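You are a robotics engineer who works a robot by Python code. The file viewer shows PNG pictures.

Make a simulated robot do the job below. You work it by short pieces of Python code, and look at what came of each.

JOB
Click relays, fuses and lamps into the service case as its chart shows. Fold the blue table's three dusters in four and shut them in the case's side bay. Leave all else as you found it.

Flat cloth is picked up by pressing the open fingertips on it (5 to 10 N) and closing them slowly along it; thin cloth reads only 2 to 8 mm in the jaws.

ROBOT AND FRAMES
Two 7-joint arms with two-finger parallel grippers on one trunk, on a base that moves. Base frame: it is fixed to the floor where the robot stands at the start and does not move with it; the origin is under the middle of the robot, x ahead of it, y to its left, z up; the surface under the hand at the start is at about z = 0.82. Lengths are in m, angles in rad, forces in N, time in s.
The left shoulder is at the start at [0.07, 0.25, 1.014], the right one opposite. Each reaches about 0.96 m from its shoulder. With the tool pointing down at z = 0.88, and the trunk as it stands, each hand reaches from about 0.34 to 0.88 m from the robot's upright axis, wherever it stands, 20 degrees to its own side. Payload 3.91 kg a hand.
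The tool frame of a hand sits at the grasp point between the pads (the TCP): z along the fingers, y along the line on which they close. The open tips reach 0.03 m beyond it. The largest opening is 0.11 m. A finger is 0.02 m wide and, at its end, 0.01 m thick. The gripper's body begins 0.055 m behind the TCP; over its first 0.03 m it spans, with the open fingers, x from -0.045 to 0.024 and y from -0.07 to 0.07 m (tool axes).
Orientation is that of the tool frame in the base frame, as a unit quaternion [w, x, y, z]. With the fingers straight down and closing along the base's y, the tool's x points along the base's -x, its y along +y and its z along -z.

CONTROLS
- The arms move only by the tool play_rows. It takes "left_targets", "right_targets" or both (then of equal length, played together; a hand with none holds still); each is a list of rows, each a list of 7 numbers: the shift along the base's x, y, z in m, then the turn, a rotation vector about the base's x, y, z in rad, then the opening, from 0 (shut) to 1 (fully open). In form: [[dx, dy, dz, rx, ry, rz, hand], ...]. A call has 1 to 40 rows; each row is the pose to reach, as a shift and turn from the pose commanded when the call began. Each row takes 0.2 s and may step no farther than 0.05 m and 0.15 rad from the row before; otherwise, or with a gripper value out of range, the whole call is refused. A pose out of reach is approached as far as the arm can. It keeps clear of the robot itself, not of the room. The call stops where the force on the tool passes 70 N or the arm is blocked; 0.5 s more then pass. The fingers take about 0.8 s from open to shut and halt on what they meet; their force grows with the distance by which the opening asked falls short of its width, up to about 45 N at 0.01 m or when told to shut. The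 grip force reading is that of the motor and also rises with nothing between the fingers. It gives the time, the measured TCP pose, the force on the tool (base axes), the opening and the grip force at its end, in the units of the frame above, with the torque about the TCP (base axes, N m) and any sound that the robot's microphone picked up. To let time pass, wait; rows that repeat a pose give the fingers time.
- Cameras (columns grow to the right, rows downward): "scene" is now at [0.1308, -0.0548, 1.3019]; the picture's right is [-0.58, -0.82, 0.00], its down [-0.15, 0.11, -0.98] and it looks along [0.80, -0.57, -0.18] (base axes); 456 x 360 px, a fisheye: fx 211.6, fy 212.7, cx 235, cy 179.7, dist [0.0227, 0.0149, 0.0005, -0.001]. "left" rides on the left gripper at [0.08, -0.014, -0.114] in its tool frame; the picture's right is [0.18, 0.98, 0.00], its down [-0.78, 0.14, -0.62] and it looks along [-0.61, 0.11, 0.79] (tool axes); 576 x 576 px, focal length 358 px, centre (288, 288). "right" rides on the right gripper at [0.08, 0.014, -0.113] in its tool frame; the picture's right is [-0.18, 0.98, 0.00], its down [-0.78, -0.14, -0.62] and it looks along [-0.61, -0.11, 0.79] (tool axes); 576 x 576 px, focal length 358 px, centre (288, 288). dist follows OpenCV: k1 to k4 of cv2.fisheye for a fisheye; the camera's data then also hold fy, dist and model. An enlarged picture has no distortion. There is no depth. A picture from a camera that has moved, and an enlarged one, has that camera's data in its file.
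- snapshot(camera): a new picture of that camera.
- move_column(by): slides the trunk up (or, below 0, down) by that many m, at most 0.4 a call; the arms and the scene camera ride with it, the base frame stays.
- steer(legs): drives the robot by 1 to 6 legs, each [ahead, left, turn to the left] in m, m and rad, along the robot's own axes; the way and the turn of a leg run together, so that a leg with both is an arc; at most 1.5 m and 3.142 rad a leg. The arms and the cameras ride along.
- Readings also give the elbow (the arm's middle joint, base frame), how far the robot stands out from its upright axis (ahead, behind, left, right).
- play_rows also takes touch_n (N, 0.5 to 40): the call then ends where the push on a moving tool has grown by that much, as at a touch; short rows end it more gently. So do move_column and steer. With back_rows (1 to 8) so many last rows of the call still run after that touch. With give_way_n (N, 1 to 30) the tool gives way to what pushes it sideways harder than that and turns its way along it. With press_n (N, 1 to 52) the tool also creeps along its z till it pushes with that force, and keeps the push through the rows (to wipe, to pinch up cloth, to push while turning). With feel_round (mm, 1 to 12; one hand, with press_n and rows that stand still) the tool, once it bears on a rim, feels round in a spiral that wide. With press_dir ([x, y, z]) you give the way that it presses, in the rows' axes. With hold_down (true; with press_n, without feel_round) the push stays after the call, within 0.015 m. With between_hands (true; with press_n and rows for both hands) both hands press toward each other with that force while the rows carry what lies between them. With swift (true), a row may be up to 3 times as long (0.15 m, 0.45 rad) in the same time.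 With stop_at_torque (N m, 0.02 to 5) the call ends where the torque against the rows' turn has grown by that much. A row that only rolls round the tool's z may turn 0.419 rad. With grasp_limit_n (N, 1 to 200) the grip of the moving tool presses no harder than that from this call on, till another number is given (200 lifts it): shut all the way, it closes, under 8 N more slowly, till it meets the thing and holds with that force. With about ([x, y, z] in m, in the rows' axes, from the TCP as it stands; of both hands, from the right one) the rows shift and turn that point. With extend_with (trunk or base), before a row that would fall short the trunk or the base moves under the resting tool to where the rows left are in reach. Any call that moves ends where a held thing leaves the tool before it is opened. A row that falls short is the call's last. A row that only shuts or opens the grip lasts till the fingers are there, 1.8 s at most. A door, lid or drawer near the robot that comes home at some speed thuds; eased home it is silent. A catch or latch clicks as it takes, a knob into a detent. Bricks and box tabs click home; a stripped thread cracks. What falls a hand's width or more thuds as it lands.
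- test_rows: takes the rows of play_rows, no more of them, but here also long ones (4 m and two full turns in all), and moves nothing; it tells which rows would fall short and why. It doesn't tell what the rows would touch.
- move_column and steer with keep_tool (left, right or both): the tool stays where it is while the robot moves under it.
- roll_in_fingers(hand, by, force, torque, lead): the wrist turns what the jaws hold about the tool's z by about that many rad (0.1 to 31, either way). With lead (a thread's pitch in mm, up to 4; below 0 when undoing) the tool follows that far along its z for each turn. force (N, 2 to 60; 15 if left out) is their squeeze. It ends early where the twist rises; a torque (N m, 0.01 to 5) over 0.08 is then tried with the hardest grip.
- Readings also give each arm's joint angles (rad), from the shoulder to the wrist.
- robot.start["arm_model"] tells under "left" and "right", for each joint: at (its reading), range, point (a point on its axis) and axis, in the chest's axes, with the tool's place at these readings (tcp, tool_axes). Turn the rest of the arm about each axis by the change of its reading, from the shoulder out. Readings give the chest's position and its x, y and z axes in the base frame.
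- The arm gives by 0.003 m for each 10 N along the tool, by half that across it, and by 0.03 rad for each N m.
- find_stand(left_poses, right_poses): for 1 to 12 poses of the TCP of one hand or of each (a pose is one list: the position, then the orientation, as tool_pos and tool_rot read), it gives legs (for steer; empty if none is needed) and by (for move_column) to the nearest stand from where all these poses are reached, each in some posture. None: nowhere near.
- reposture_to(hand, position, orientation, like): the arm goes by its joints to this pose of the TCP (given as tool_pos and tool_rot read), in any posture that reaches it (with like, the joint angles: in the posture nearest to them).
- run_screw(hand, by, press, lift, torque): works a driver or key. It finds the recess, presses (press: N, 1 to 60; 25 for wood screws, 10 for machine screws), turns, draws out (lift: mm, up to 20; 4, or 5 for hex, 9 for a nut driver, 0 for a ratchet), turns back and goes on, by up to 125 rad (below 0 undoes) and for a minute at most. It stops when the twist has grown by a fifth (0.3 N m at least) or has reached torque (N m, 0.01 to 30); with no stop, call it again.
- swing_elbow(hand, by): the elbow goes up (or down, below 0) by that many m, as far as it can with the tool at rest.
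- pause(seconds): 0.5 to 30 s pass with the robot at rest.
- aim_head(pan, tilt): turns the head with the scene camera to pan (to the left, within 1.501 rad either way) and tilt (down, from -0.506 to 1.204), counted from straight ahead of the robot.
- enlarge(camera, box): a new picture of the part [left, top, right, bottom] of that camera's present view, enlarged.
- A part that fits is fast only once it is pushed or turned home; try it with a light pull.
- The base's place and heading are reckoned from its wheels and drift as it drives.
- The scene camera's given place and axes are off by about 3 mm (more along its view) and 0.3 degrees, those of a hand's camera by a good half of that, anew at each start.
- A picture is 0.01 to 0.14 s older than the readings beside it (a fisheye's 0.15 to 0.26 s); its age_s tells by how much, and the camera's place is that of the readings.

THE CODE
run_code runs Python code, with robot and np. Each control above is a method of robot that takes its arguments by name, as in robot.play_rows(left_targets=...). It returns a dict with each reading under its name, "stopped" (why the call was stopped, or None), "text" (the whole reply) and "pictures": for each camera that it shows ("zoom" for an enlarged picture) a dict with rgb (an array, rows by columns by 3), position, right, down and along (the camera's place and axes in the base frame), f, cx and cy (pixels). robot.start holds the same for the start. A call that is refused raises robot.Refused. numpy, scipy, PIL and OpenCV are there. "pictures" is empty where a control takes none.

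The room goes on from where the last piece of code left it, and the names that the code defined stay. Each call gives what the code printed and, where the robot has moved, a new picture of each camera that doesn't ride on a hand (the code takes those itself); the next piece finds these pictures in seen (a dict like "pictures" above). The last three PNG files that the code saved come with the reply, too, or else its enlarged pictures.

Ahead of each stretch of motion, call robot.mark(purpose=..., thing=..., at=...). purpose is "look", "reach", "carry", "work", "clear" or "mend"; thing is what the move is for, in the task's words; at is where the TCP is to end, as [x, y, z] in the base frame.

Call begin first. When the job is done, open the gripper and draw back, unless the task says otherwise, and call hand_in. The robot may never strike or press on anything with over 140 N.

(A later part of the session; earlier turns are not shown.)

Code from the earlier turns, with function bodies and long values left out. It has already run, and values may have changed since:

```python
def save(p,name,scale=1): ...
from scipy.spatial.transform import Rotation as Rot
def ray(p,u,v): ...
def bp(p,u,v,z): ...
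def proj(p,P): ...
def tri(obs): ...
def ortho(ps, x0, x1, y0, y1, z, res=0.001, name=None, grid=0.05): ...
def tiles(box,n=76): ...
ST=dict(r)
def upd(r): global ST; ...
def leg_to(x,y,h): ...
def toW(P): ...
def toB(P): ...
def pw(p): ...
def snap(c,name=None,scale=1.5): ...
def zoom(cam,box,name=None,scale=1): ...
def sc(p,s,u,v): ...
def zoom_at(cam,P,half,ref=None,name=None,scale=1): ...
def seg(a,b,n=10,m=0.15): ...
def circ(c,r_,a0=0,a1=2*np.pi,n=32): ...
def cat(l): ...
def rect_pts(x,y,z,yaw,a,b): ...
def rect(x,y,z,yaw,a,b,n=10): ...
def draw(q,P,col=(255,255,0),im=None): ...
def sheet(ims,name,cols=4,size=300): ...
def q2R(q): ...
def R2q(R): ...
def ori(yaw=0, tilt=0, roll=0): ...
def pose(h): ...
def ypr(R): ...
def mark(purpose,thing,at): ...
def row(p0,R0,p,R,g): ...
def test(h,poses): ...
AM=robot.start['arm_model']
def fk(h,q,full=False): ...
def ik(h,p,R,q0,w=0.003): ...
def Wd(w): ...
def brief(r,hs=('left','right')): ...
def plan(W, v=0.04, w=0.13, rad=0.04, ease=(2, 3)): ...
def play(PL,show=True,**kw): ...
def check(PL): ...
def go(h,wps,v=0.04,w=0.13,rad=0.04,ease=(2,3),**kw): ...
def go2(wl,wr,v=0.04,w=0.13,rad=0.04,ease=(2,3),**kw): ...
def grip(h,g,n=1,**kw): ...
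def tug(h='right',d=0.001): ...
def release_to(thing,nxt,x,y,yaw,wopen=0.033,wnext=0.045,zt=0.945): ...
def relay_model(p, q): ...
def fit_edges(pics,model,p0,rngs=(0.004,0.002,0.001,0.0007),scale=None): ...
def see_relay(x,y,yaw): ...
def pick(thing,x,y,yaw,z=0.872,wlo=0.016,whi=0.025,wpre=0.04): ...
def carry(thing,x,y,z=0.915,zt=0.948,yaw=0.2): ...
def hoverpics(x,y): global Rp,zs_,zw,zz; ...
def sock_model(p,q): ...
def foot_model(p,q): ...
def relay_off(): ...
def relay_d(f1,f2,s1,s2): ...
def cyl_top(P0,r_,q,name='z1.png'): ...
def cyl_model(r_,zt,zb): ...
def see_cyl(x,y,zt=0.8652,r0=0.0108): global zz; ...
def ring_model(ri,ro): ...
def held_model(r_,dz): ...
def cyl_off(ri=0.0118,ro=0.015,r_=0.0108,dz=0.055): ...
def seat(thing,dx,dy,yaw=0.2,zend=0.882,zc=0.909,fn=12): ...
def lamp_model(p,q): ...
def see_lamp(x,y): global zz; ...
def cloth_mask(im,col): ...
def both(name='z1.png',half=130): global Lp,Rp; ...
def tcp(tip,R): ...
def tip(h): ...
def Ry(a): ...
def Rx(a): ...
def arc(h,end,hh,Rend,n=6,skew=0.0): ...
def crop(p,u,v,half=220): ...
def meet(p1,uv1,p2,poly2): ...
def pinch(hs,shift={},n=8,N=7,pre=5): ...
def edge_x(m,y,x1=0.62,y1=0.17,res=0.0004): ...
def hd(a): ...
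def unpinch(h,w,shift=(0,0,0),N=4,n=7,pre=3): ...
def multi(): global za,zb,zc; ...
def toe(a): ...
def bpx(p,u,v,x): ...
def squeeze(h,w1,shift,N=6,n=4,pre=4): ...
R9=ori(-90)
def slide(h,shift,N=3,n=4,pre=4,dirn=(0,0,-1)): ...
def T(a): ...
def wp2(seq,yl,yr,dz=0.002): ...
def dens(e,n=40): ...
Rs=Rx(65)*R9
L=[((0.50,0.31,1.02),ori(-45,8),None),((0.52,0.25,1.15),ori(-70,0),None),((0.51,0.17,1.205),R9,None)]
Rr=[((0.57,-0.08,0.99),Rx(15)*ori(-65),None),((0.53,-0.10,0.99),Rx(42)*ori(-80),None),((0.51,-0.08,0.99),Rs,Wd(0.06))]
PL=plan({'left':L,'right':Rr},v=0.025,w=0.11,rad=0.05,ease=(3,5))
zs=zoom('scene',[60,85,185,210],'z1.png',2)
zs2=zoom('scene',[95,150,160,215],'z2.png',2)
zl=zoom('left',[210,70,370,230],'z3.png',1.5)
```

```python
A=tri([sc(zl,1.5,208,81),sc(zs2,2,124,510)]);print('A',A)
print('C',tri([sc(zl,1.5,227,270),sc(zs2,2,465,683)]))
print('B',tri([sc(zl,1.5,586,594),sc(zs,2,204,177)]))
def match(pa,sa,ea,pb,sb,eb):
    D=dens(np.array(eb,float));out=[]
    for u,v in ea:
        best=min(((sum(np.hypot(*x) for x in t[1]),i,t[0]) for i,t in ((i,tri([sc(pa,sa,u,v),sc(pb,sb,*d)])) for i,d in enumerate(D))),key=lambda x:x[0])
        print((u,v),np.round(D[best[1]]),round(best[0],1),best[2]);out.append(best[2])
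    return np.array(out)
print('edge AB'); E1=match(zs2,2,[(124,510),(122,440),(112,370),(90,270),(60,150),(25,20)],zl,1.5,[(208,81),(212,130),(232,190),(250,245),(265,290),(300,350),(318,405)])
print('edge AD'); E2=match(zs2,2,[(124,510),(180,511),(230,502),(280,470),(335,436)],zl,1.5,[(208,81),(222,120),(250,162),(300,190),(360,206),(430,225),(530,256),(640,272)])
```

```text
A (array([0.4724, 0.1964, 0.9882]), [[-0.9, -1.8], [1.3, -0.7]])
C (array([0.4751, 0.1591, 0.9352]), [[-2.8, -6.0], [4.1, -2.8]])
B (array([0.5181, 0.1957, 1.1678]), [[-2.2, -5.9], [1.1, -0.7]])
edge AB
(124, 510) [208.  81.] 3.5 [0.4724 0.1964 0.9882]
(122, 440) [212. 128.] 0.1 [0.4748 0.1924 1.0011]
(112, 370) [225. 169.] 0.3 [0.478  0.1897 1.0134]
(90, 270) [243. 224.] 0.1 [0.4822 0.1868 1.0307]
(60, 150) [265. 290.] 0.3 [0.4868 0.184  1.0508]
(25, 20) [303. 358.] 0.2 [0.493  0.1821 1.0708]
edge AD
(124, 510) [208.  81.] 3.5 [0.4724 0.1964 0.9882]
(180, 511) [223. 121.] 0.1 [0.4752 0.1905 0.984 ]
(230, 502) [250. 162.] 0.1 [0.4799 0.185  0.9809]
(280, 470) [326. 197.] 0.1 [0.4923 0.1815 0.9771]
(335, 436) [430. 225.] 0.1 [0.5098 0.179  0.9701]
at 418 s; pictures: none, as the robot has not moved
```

```python
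pL,_=pose('left')
def Rz(a): return Rot.from_euler('z',a,degrees=True)
Gp=np.array([0.4855,0.1845,0.997])  # tips' goal on the sheet, in the present pose
for phi,Lp in [(45,(0.58,0.16,1.205)),(55,(0.56,0.15,1.205)),(45,(0.55,0.12,1.205))]:
    psi=phi-45; Lp=np.array(Lp)
    g=Lp+Rz(psi+90).apply(Gp-pL)
    Rr_=ori(phi,70);d=Rr_.apply([0,0,1])
    L=[((pL+Lp)/2,ori((psi-90)/2),None),(Lp,ori(psi),None),(None,None,None)]
    for way in (0,1):
        if way==0: mid=Rr_*Rot.from_euler('z',80,degrees=True)
        else: mid=Rr_*Rot.from_euler('z',-80,degrees=True)
        Rw=[((0.49,-0.04,1.01),mid,None),(tcp(g-0.07*d,Rr_),Rr_,Wd(0.03)),(tcp(g,Rr_),Rr_,None)]
        PL=plan({'left':L,'right':Rw});print(phi,Lp,way,np.round(g,3),check(PL)[:250])
print((ori(45,70).inv()*Rs).as_rotvec())
```

```text
45 [0.58  0.16  1.205] 0 [0.565 0.136 0.997] every row is in reach
45 [0.58  0.16  1.205] 1 [0.565 0.136 0.997] right hand would fall short: row 11, 12, 13, 14, 15, 16, 17, 18, 19, 20, 21, 22, 23, 24, 25, 26, 27 (row 11: joint 5, 7 at its end (1 is at the shoulder); short by 0.003 m and 0.122 rad; another posture of the arm reaches the last pose; with extend_w
55 [0.56  0.15  1.205] 0 [0.55  0.124 0.997] every row is in reach
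55 [0.56  0.15  1.205] 1 [0.55  0.124 0.997] right hand would fall short: row 11, 12, 13, 14, 15, 16, 17, 18, 19, 20, 21, 22, 23, 24, 25, 26, 27 (row 11: joint 5, 7 at its end (1 is at the shoulder); short by 0.005 m and 0.157 rad; another posture of the arm reaches the last pose; with extend_w
45 [0.55  0.12  1.205] 0 [0.535 0.096 0.997] every row is in reach
45 [0.55  0.12  1.205] 1 [0.535 0.096 0.997] right hand would fall short: row 11, 12, 13, 14, 15, 16, 17, 18, 19, 20, 21, 22, 23, 24, 25, 26 (row 11: joint 5, 7 at its end (1 is at the shoulder); short by 0.005 m and 0.157 rad; another posture of the arm reaches the last pose; with extend_with 
[0.116  1.0178 2.657 ]
at 418 s; pictures: scene
```

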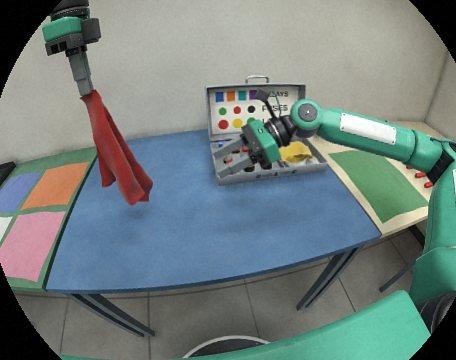

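```python
phi=50;psi=0;Lp=np.array((0.57,0.16,1.205))
Gp=np.array([0.489,0.182,1.0]);g=Lp+Rz(psi+90).apply(Gp-pL)
RA=ori(phi,70);d=RA.apply([0,0,1]);mid=RA*Rot.from_euler('z',80,degrees=True)
mark('reach','red duster',tuple(tcp(g-0.07*d,RA)))
r=go2([((pL+Lp)/2,ori((psi-90)/2),None),(Lp,ori(psi),None)],[((0.49,-0.03,1.015),mid,None),(tcp(g-0.07*d,RA),RA,Wd(0.024))],v=0.03,w=0.13,ease=(3,5))
r=upd(robot.pause(seconds=1.0))
pr=snap('right','r0.png',1.3)
zl=zoom('left',[210,70,370,230],'z3.png',1.5)
zs=zoom('scene',[80,85,205,210],'z1.png',2)
```

```text
t=424.9 stopped=None
 left p=[0.5706 0.1608 1.2052] ypr=[ 0.2  0.  -0.3] F=[ 0.  -0.1  0.2] w=0.0014 gf=44.9 q=[ 2.51  0.43 -2.05  1.31  2.37 -1.77  0.76]
 right p=[0.4979 0.0682 1.0344] ypr=[50.5 69.8 -0.6] F=[0.3 0.4 0.3] w=0.0228 gf=0.2 q=[ 2.33  0.42 -2.05  2.24  0.45 -0.6   1.9 ]
 left joints allow a turn about the tool's z of: [3.84, -2.443] | right joints allow a turn about the tool's z of: [2.967, -6.109]
at 426 s; pictures: scene, r0.png, z3.png, z1.png
```

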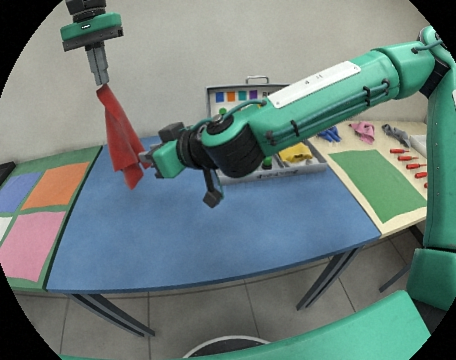

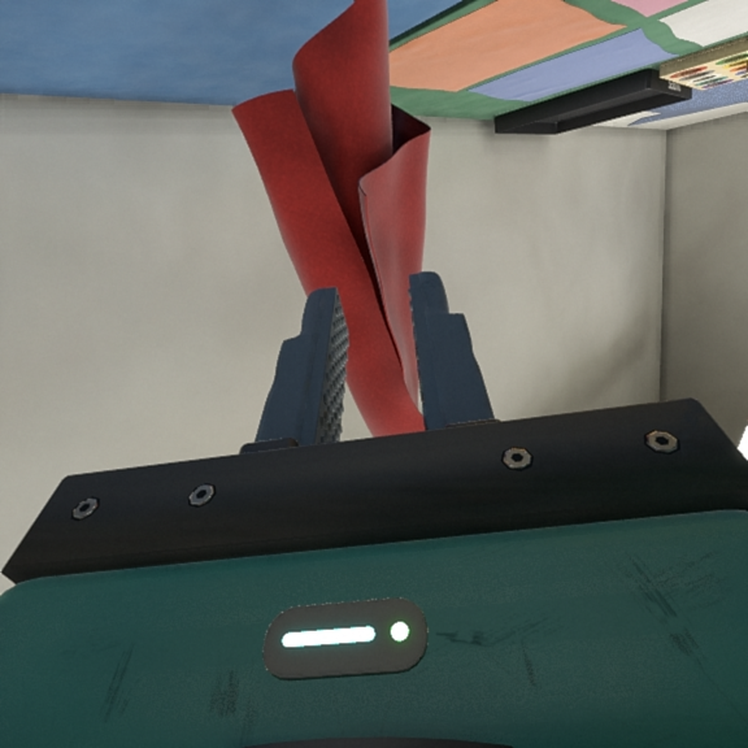

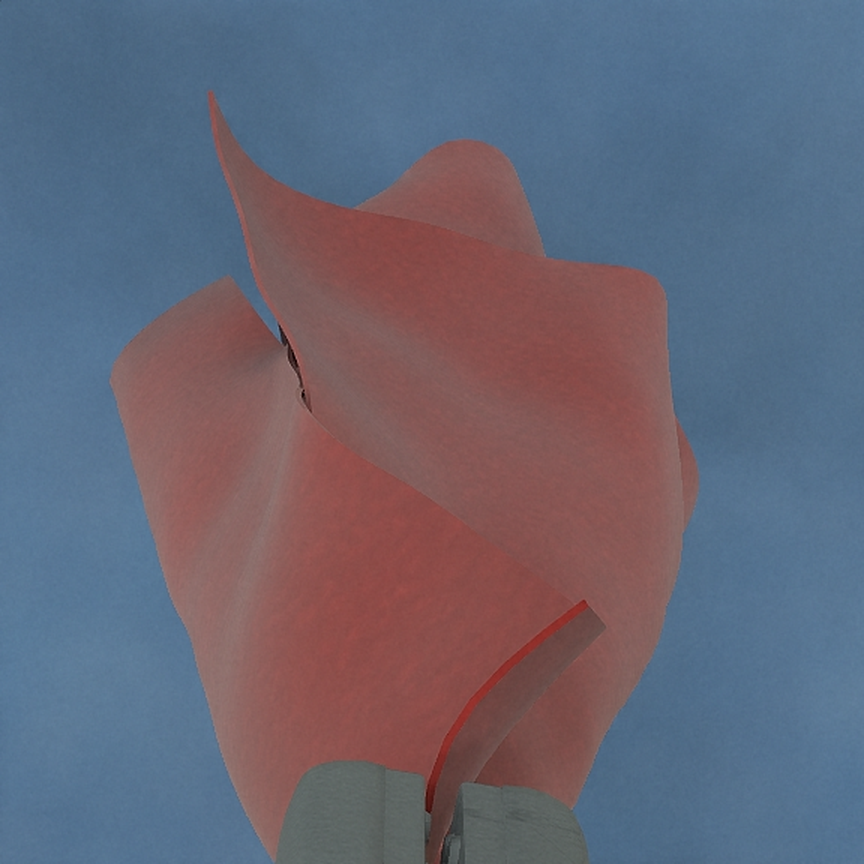

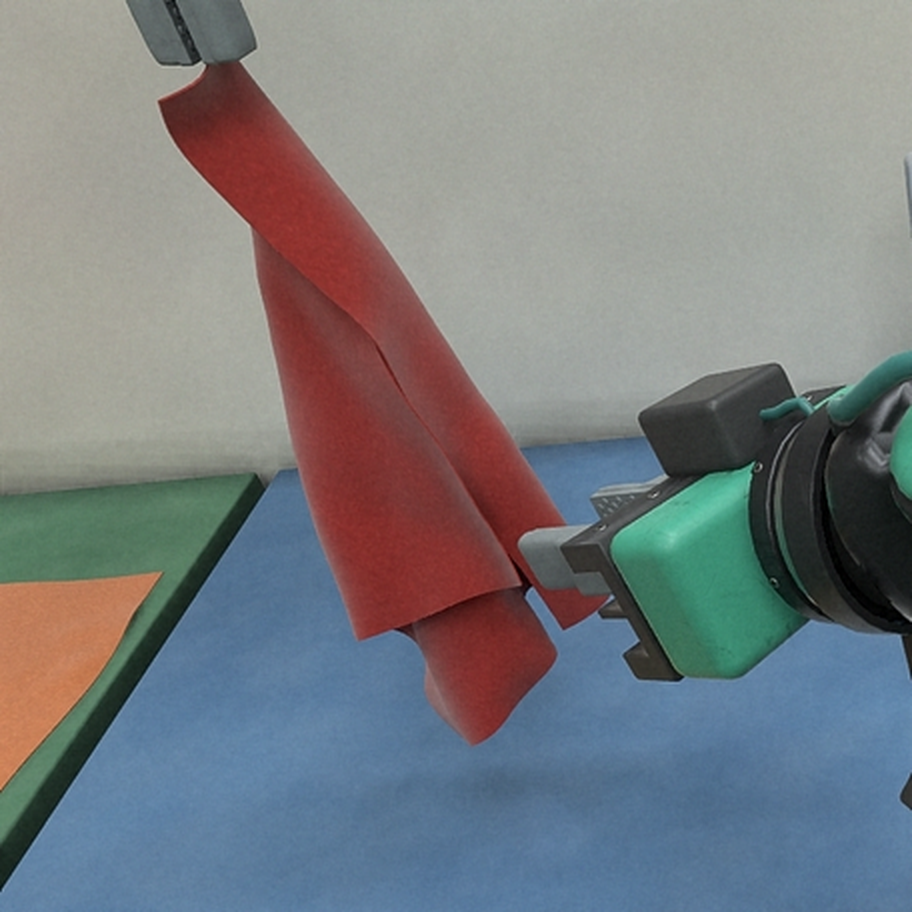

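```python
zr=zoom('right',[200,60,380,240],'z2.png',1.5)
pR,RR=pose('right')
A1=tri([sc(pr,1.3,360,182),sc(zl,1.5,211,91)]);A2=tri([sc(pr,1.3,360,182),sc(zs,2,521,587)]);A3=tri([sc(zl,1.5,211,91),sc(zs,2,521,587)])
for a in (A1,A2,A3): print(a,RR.inv().apply(a[0]-pR))
print('goal',g,RR.inv().apply(g-pR))
for P in list(E1)+list(E2):
    Q=Lp+Rz(90).apply(P-pL);print(np.round(RR.inv().apply(Q-pR),4),np.round(proj(zr,Q)*1.5))
```

```text
(array([0.5471, 0.1226, 0.9795]), [[-1.4, 0.5], [2.7, -2.3]]) [ 0.0262 -0.0023  0.0878]
(array([0.5545, 0.1293, 0.9796]), [[-2.1, 2.7], [-1.0, 2.1]]) [ 0.0227 -0.0037  0.0969]
(array([0.5459, 0.1237, 0.9876]), [[4.9, -1.4], [1.4, -0.6]]) [ 0.0186 -0.0007  0.085 ]
goal [0.5579 0.1397 1.    ] [0.     0.0003 0.0995]
[0.0187 0.0007 0.0829] [401. 461.]
[ 0.005  -0.0009  0.0826] [408. 581.]
[-0.0079 -0.0009  0.0823] [428. 683.]
[-0.0259 -0.0005  0.0811] [456. 817.]
[-0.0466  0.0003  0.0792] [487. 957.]
[-0.0675  0.0027  0.0778] [ 528. 1082.]
[0.0187 0.0007 0.0829] [401. 461.]
[ 0.0206 -0.002   0.09  ] [375. 430.]
[ 0.021  -0.0032  0.0978] [366. 408.]
[0.0205 0.0021 0.1101] [410. 374.]
[0.0218 0.0115 0.1265] [480. 315.]
at 426 s; pictures: z2.png
```

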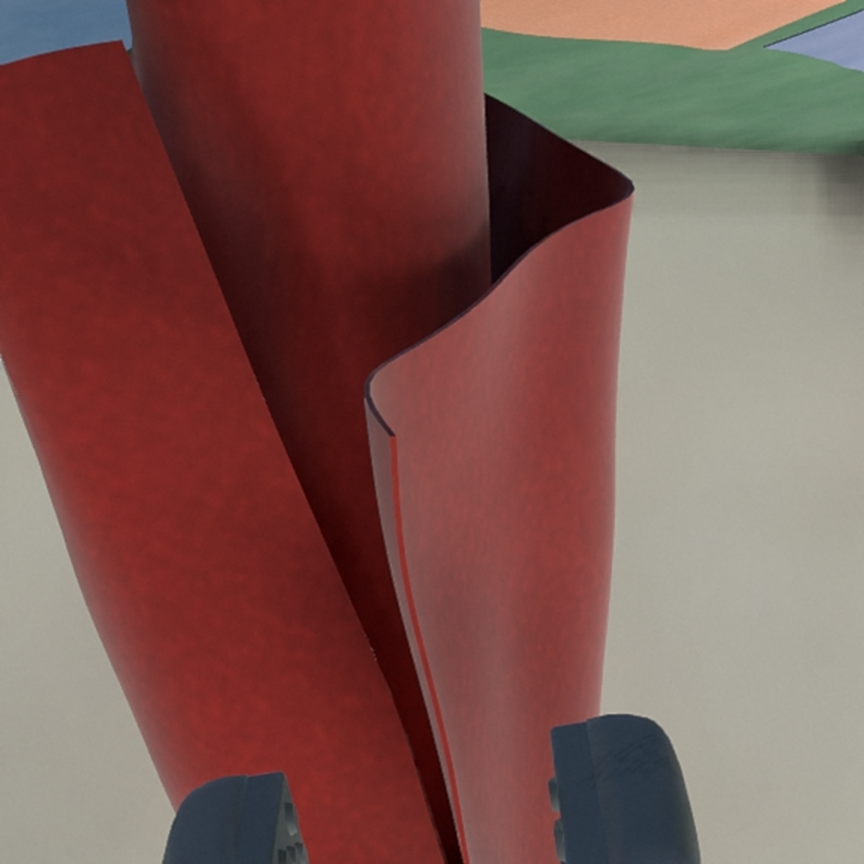

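```python
tgt=pR+RR.apply([0.002,0.0005,0.103-0.03])
mark('reach','red duster',tuple(tgt))
r=go('right',[(tgt,RA,Wd(0.016))],v=0.016,ease=(2,4))
zr=zoom('right',[200,110,380,290],'z1.png',1.2)
r=grip('right',0,3)
zr2=zoom('right',[200,110,380,290],'z2.png',1.2)
zs=zoom('scene',[80,85,205,210],'z3.png',2)
```

```text
t=428.2 stopped=None
 right p=[0.541  0.1208 1.0076] ypr=[49.9 70.   0.5] F=[0.  0.2 0.2] w=0.0168 gf=0.1 q=[ 2.21  0.29 -2.04  2.06  0.39 -0.59  1.91]
 right joints allow a turn about the tool's z of: [2.967, -6.283]
t=429.2 stopped=None
 right p=[0.541  0.1204 1.0077] ypr=[49.8 69.9  0.6] F=[0.  0.3 0.4] w=0.0018 gf=45.0 q=[ 2.21  0.29 -2.04  2.06  0.39 -0.59  1.91]
 right joints allow a turn about the tool's z of: [2.967, -6.283]
at 429 s; pictures: scene, z1.png, z2.png, z3.png
```

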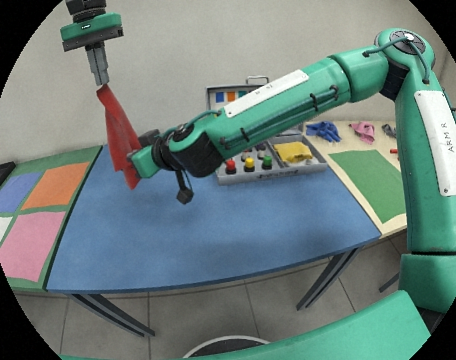

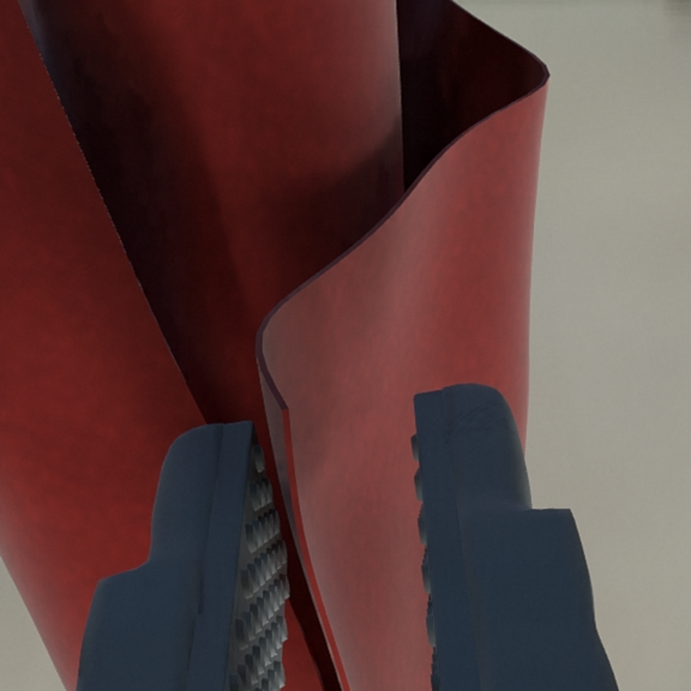

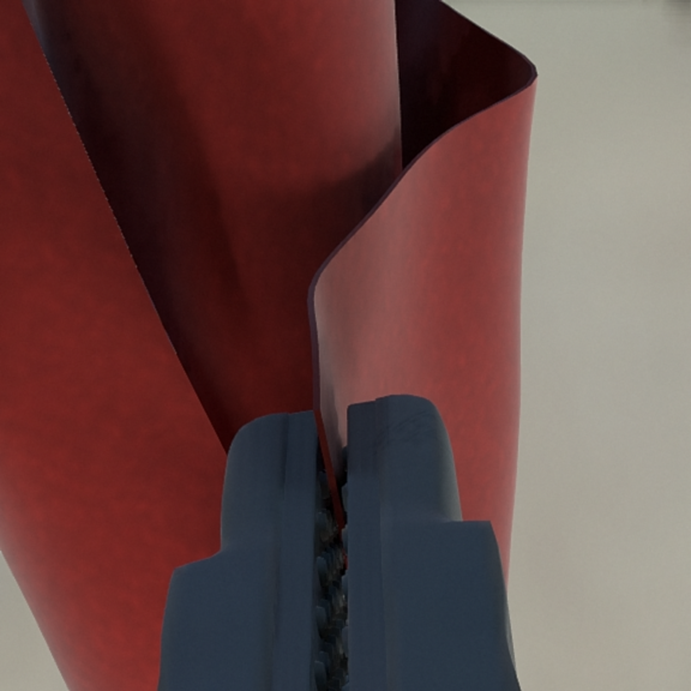

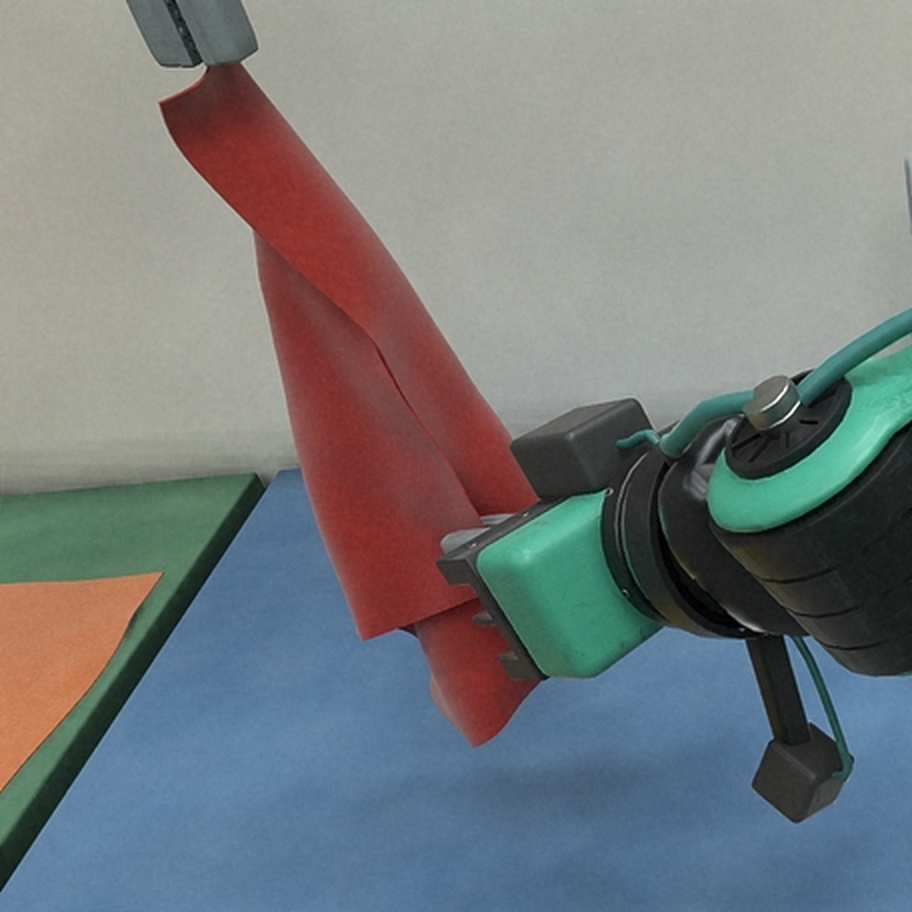

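```python
tL=tip('left');tR=tip('right');pR,RR=pose('right')
eR=tR-0.018*RR.apply([0,0,1]);v0=eR-tL;print(np.round(v0,3),np.linalg.norm(v0))
L=[];Rw=[]
for s_ in np.linspace(0,1,7)[1:]:
    Lt=tL+(np.array([0.60,0.17,1.125])-tL)*s_
    be=np.radians(12+(90-12)*s_);al=np.radians(232+3*s_);rr=0.176+0.008*s_
    Rr_=ori(50+5*s_,70*(1-s_))
    e=Lt+rr*np.array([np.sin(be)*np.cos(al),np.sin(be)*np.sin(al),-np.cos(be)])
    Rl_=ori(135*s_)
    L.append((tcp(Lt,Rl_),Rl_,None));Rw.append((tcp(e+0.018*Rr_.apply([0,0,1])*(1-0.6*s_),Rr_),Rr_,None))
PL=plan({'left':L,'right':Rw},v=0.025,w=0.1,rad=0.05,ease=(3,4));t=check(PL);print(t,len(PL['left']))
if 'every row is in reach' in t:
    mark('work','red duster',tuple(Rw[-1][0]))
    r=play(PL)
    zs=zoom('scene',[80,60,240,220],'z3.png',2)
    both('z1.png',220)
```

```text
[-0.022 -0.032 -0.172] 0.17576821916613874
every row is in reach 27
t=435.1 stopped=None
 left p=[0.5994 0.1686 1.1554] ypr=[135.    0.    0.7] F=[-3.5 -5.7  0.3] w=0.0014 gf=44.8 q=[ 2.52  0.39 -2.25  1.33  2.45 -1.63  3.01]
 right p=[0.4948 0.0189 1.1475] ypr=[54.5  0.4 -0.4] F=[ 3.3  5.7 -0.3] w=0.0018 gf=44.9 q=[ 2.8  -0.02 -2.4   1.47 -0.22  1.39  2.94]
 left joints allow a turn about the tool's z of: [6.283, -0.175] | right joints allow a turn about the tool's z of: [0.175, -6.283]
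at 436 s; pictures: scene, z3.png, z1.png
```

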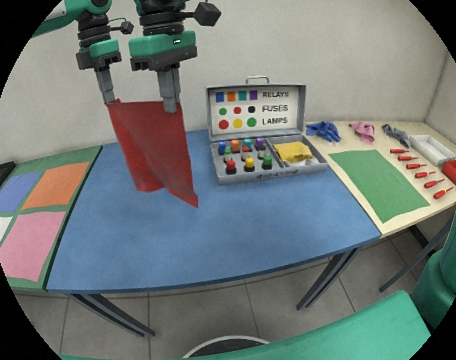

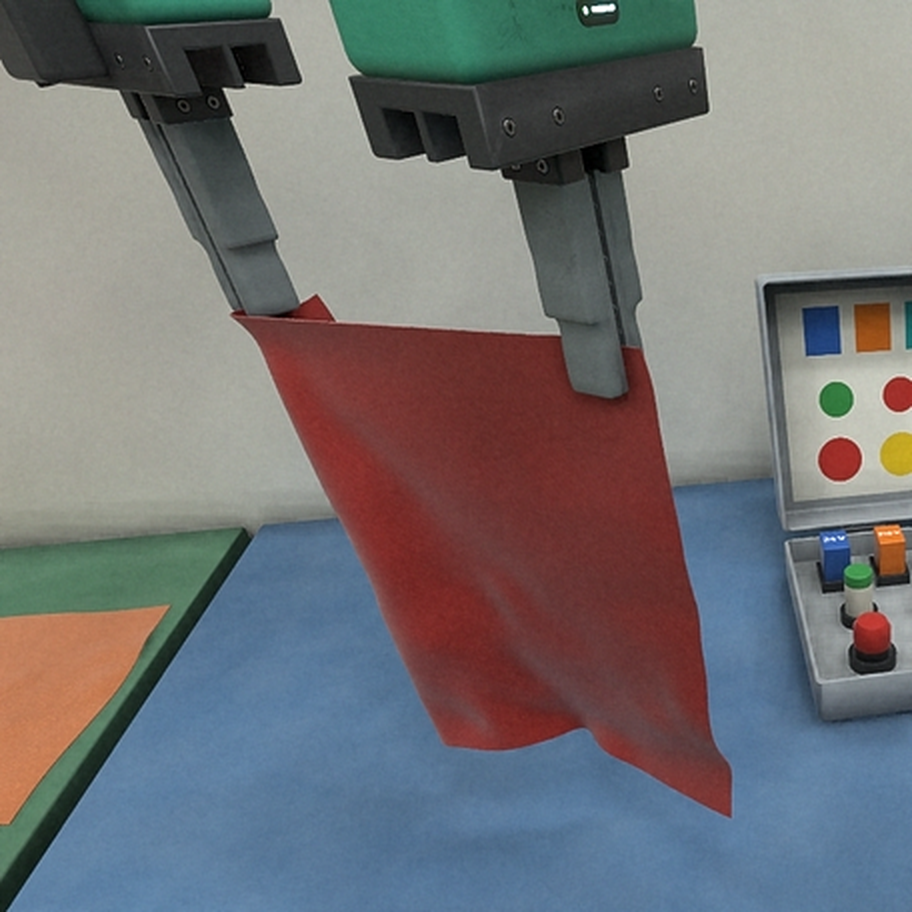

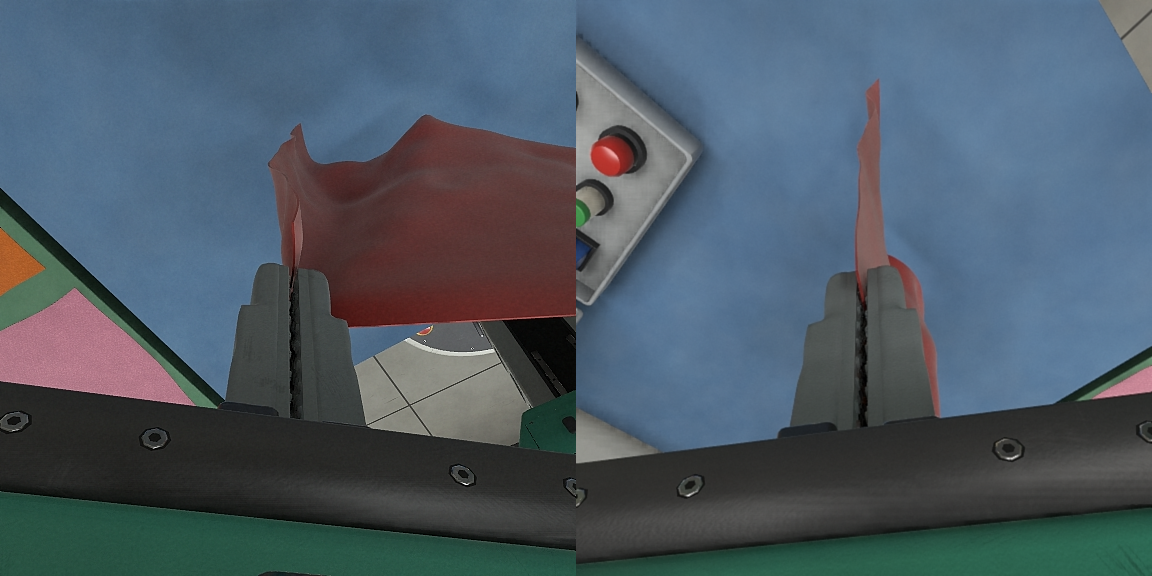

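```python
def U(a): a=np.radians(a);return np.array([np.cos(a),np.sin(a),0])
def lean(az,deg): # body leans toward azimuth az
    return Rot.from_rotvec(np.radians(deg)*U(az+90))
tL=tip('left');tR=tip('right');print(tL,tR,np.linalg.norm((tL-tR)[:2]))
def pair(M,al,sp,yl,yr,tl,tr,out,dz):
    M=np.array(M,float);u=al-90
    Rl_=lean(al-180,out)*lean(u,tl)*ori(yl);Rr_=lean(u,tr)*ori(yr)
    return (tcp(M-sp/2*U(al)+[0,0,dz],Rl_),Rl_,None),(tcp(M+sp/2*U(al),Rr_),Rr_,None)
seq=[pair((0.565,0.088,1.118),235,0.175,135,55,0,0,0,0.01),
     pair((0.655,0.06,1.09),230,0.175,135,55,0,0,0,0.012),
     pair((0.648,0.066,1.055),228,0.175,135,55,3,3,0,0.012),
     pair((0.56,0.145,0.945),228,0.175,132,55,14,12,5,0.012),
     pair((0.472,0.224,0.836),228,0.176,128,55,25,22,20,0.004)]
PL=plan({'left':[a for a,b in seq],'right':[b for a,b in seq]},v=0.018,w=0.08,rad=0.02,ease=(2,3));print(check(PL),len(PL['left']))
```

```text
[0.5991 0.1684 1.1254] [0.495  0.0189 1.1175] 0.18214690889171142
right hand would fall short: row 18, 19, 20, 21, 22, 23, 24, 25, 26, 27, 28, 29, 30 (row 18: the arm would meet the robot's body; short by 0.008 m and 0.0 rad; another posture of the arm reaches the last pose; with extend_with the robot looks for a place from which the rows are in reach) 30
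at 436 s; pictures: scene
```

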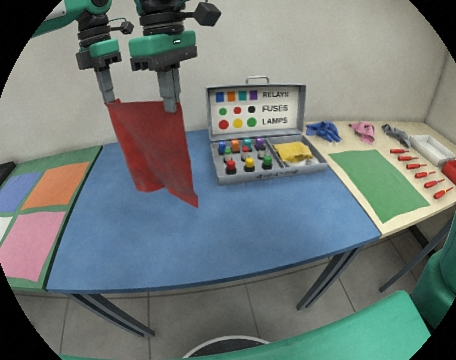

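```python
print(toW(ST['right_elbow']),toW(ST['left_elbow']),ST['stands out'],AM['right']['range'])
def lay(Me,al,yl,yr,tl=25,tr=22,out=20,sp=0.175,ye=None):
    Me=np.array([*Me,0.836]);u=U(al-90);Ms=Me-0.236*u+[0,0,0.219]
    ye=ye or (yl,yr)
    seq=[pair((0.555,0.085,1.118),(235*3+al)/4,sp,135,55,0,0,0,0.01),
     pair(Ms-0.008*u+[0,0,0.035],al,sp,yl,yr,0,0,0,0.012),
     pair(Ms,al,sp,yl,yr,3,3,0,0.012),
     pair((Ms+Me)/2,al,sp,(yl+ye[0])/2,(yr+ye[1])/2,tl*.55,tr*.55,out*.25,0.012),
     pair(Me,al,sp,ye[0],ye[1],tl,tr,out,0.004)]
    PL=plan({'left':[a for a,b in seq],'right':[b for a,b in seq]},v=0.018,w=0.08,rad=0.02,ease=(2,3));return PL
for Me,al,yl,yr,tr in [((0.50,0.15),225,135,55,22),((0.50,0.15),225,135,55,0),((0.49,0.10),205,130,55,20),((0.475,0.03),185,125,55,20),((0.475,-0.05),182,120,55,20),((0.52,0.2),215,135,70,20),((0.55,0.22),200,135,60,15)]:
    PL=lay(Me,al,yl,yr,tr=tr);print(Me,al,len(PL['left']),check(PL)[:420].replace('\n',' '));print()
```

```text
[ 0.2159 -0.2291  1.3841] [0.2971 0.3844 1.311 ] [0.7, 0.29, 0.48, 0.32] [[-1.15192, 2.96706], [-0.40143, 2.56563], [-2.56563, 2.56563], [0.03491, 2.51327], [-2.86234, 2.86234], [-2.00713, 2.00713], [-3.00197, 3.00197]]
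(0.5, 0.15) 225 33 right hand would fall short: row 25, 26, 27, 28, 29, 30, 31, 32, 33 (row 25: the arm would meet the robot's body; short by 0.018 m and 0.017 rad; another posture of the arm reaches the last pose; with extend_with the robot looks for a place from which the rows are in reach)

(0.5, 0.15) 225 33 right hand would fall short: row 30, 31, 32, 33 (row 30: the arm would meet the robot's body; short by 0.005 m and 0.0 rad; another posture of the arm reaches the last pose; with extend_with the robot looks for a place from which the rows are in reach)

(0.49, 0.1) 205 38 right hand would fall short: row 31, 32, 33, 34, 35, 36, 37, 38 (row 31: the arm would meet the robot's body; short by 0.008 m and 0.0 rad; another posture of the arm reaches the last pose; with extend_with the robot looks for a place from which the rows are in reach)

(0.475, 0.03) 185 44 left hand would fall short: row 18, 19, 20, 21, 22, 23, 24 (row 18: the arm would meet the robot's body; short by 0.016 m and 0.0 rad; another posture of the arm reaches the last pose; with extend_with the robot looks for a place from which the rows are in reach) right hand would fall short: row 36, 37, 38, 39, 40 (row 36: the arm would meet the robot's body; short by 0.011 m and 0.017 rad; another posture of the arm

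(0.475, -0.05) 182 49 left hand would fall short: row 16, 17, 18, 19, 20, 21, 22, 23, 24, 25, 26, 27, 28 (row 16: the arm would meet the robot's body; short by 0.004 m and 0.0 rad; another posture of the arm reaches the last pose; with extend_with the robot looks for a place from which the rows are in reach) right hand would fall short: row 27, 28, 29, 30, 31, 32, 33, 34, 35, 36, 37, 38, 39, 40 (row 27: joint 1, 3, 7 at its end (1 is at t

(0.52, 0.2) 215 33 right hand would fall short: row 25, 26, 27, 28, 29, 30, 31, 32, 33 (row 25: the arm would meet the robot's body; short by 0.004 m and 0.0 rad; another posture of the arm reaches the last pose; with extend_with the robot looks for a place from which the rows are in reach)

(0.55, 0.22) 200 33 right hand would fall short: row 23, 24, 25, 26, 27, 28, 29, 30, 31, 32, 33 (row 23: the arm would meet the robot's body; short by 0.006 m and 0.0 rad; another posture of the arm reaches the last pose; with extend_with the robot looks for a place from which the rows are in reach)
at 436 s; pictures: scene
```

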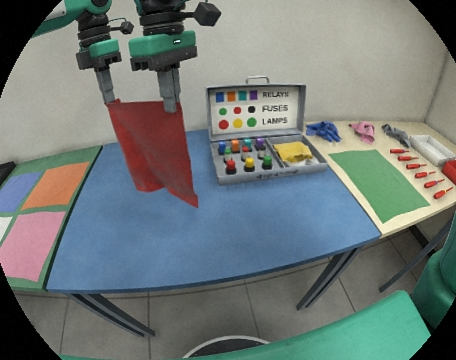

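```python
for Me,al,yl,yr,tr in [((0.50,0.15),230,135,85,20),((0.50,0.15),230,135,100,20),((0.48,0.20),235,135,95,10),((0.50,0.15),230,135,75,5),((0.50,0.13),240,135,90,15),((0.52,0.13),230,135,70,10)]:
    PL=lay(Me,al,yl,yr,tr=tr);print(Me,al,yr,tr,len(PL['left']),check(PL)[:300].replace('\n',' '));print()
```

```text
(0.5, 0.15) 230 85 20 33 right hand would fall short: row 30, 31, 32, 33 (row 30: the arm would meet the robot's body; short by 0.013 m and 0.017 rad; another posture of the arm reaches the last pose; with extend_with the robot looks for a place from which the rows are in reach)

(0.5, 0.15) 230 100 20 34 every row is in reach

(0.48, 0.2) 235 95 10 33 every row is in reach

(0.5, 0.15) 230 75 5 33 every row is in reach

(0.5, 0.13) 240 90 15 34 left hand would fall short: row 30, 31, 32, 33, 34 (row 30: joint 3, 7 at its end (1 is at the shoulder); short by 0.019 m and 0.035 rad; another posture of the arm reaches the last pose; with extend_with the robot looks for a place from which the rows are in reach)

(0.52, 0.13) 230 70 10 35 left hand would fall short: row 12, 13 (row 12: joint 4, 6 at its end (1 is at the shoulder); short by 0.005 m and 0.0 rad; another posture of the arm reaches the last pose; with extend_with the robot looks for a place from which the rows are in reach) right hand would fall short: row 33, 34, 35 (ro
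at 436 s; pictures: scene
```

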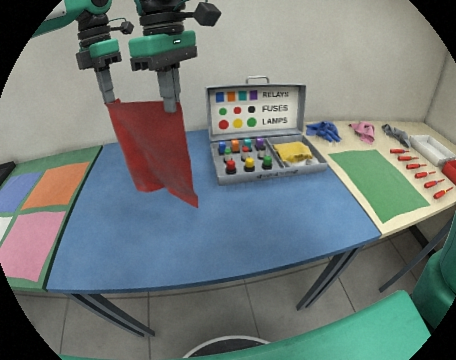

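```python
for Me,al,yl,yr,tr in [((0.49,0.21),235,135,80,3),((0.49,0.21),235,135,88,6),((0.485,0.21),235,135,95,10)]:
    PL=lay(Me,al,yl,yr,tr=tr);t=check(PL);print(Me,al,yr,tr,len(PL['left']),t[:300].replace('\n',' '));print()
    if 'every row' in t: break
```

```text
(0.49, 0.21) 235 80 3 31 right hand would fall short: row 31 (row 31: the arm would meet the robot's body; short by 0.006 m and 0.0 rad; another posture of the arm reaches the last pose; with extend_with the robot looks for a place from which the rows are in reach)

(0.49, 0.21) 235 88 6 32 every row is in reach
at 436 s; pictures: scene
```

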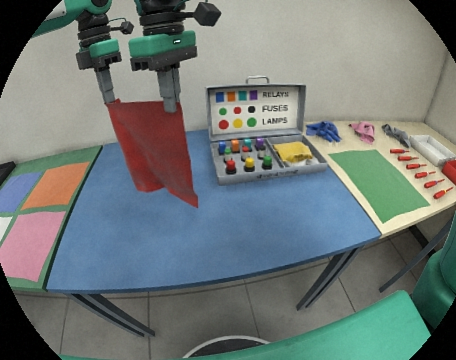

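```python
mark('work','red duster',tuple(PL['right'][-1][0]))
r=play(PL)
s=snap('scene','s0.png',2)
both('z1.png',220)
```

```text
t=442.9 stopped=None
 left p=[0.536  0.298  0.8652] ypr=[143.3 -26.6  16.7] F=[-0.2 -0.2  0. ] w=0.0014 gf=45.1 q=[ 2.19  1.18 -2.28  1.99  2.05 -0.92  3.01]
 right p=[0.4367 0.1408 0.8658] ypr=[88.2 -3.4 -4.7] F=[-0.1 -0.   0.4] w=0.0018 gf=44.7 q=[ 2.4  -0.27 -2.19  1.71 -0.74  0.91  3.  ]
 left joints allow a turn about the tool's z of: [6.109, 0.0] | right joints allow a turn about the tool's z of: [0.0, -6.283]
at 443 s; pictures: scene, s0.png, z1.png
```

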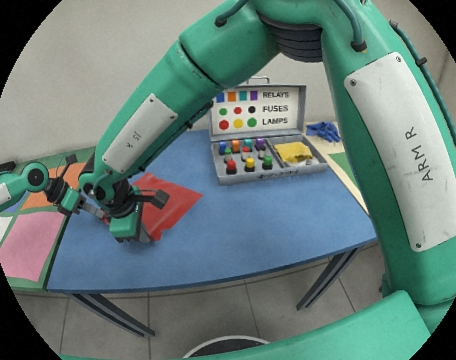

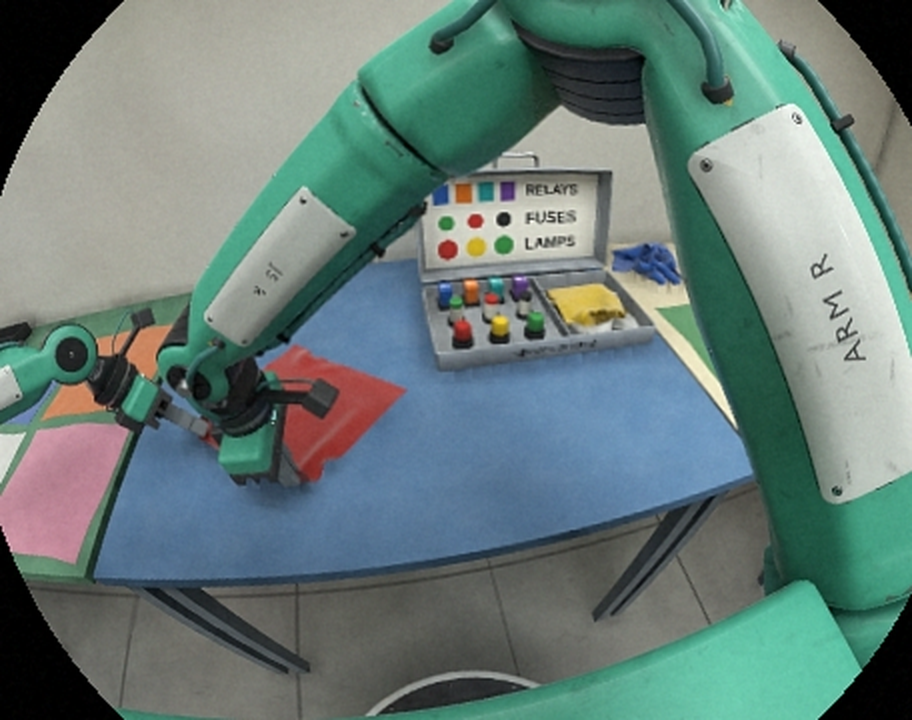

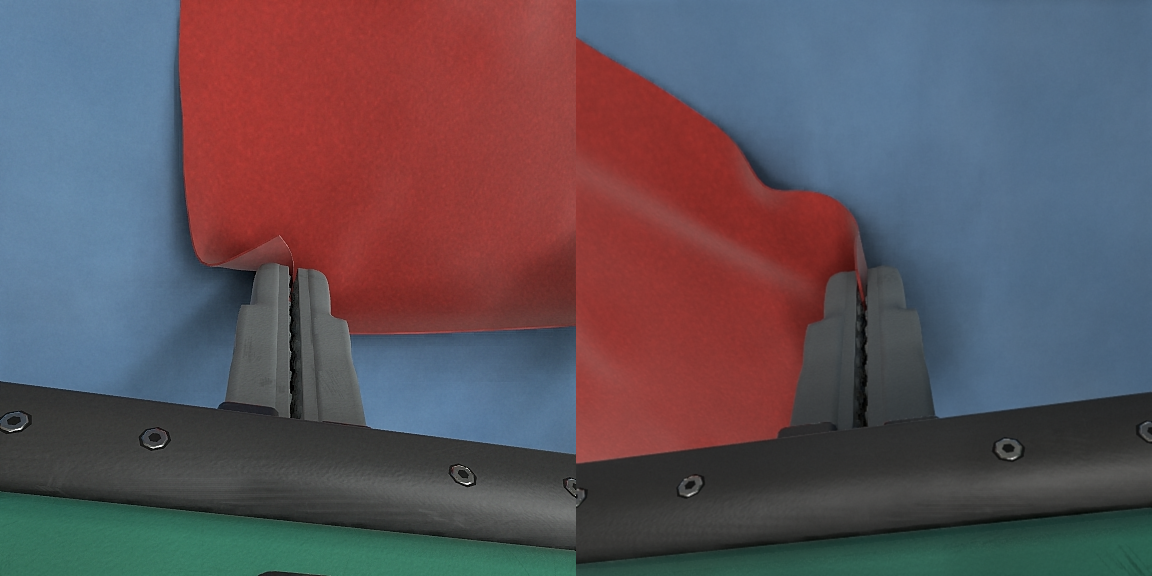

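```python
pl_,Rl_=pose('left');pr_,Rr_=pose('right')
Rr2=Rz(10)*Rr_
L=[(pl_+0.012*U(85)+[0,0,-0.003],Rl_,None),(pl_+0.032*U(85)+[0,0,0.002],Rz(-4)*Rl_,None)]
Rw=[(pr_+0.008*U(185)+[0,0,-0.002],Rz(4)*Rr_,None),(pr_+0.022*U(185)+[0,0,0.003],Rr2,None)]
PL1=plan({'left':L,'right':Rw},v=0.012,w=0.08,rad=0.01,ease=(1,1));print(check(PL1))
L2=[(pl_+0.045*U(85)+[0,0,0.06],lean(110,15)*ori(110),None),((0.52,0.31,0.99),ori(40),Wd(0.056)),((0.485,0.245,0.99),ori(-35),None)]
Rw2=[(pr_+0.02*U(185)+[0,0,0.06],ori(105),None),((0.53,0.07,0.985),ori(125),Wd(0.056)),((0.665,0.085,0.985),ori(145),None)]
PL2=plan({'left':L+L2,'right':Rw+Rw2},v=0.035,w=0.14,rad=0.03);print(check(PL2))
```

```text
every row is in reach
every row is in reach
at 443 s; pictures: scene
```

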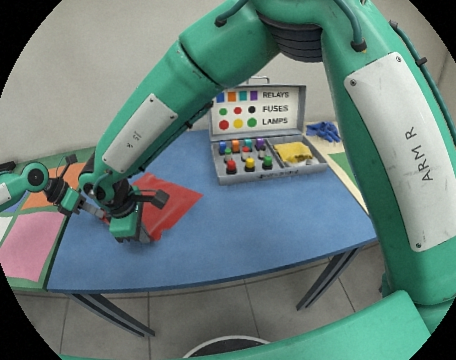

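```python
mark('clear','red duster',(0.665,0.085,0.985))
r=go2([(None,None,Wd(0.014))],[(None,None,Wd(0.014))],show=False)
r=go2(L,Rw,v=0.012,w=0.08,rad=0.01,ease=(1,1),show=False)
both('z0.png',200)
r=go2(L2,Rw2,v=0.035,w=0.14,rad=0.03)
zs=zoom('scene',[70,150,220,270],'z3.png',2)
pl=snap('left');pr=snap('right')
o=ortho([zs],0.36,0.80,-0.06,0.38,0.822,0.0005,'o1.png',0.02)
```

```text
t=451.0 stopped=None
 left p=[0.4849 0.2452 0.9896] ypr=[-35.   -0.3  -0.5] F=[0.  0.3 0.3] w=0.0558 gf=0.1 q=[ 2.18  0.92 -1.84  2.01  2.   -1.62  0.44]
 right p=[0.6651 0.0852 0.9848] ypr=[145.1   0.1   0. ] F=[-0.3  0.3  0.5] w=0.0559 gf=0.0 q=[ 2.06 -0.09 -2.01  0.96 -0.9   1.5   1.52]
 left joints allow a turn about the tool's z of: [3.491, -2.793] | right joints allow a turn about the tool's z of: [1.745, -4.538]
at 451 s; pictures: scene, z0.png, z3.png, o1.png
```

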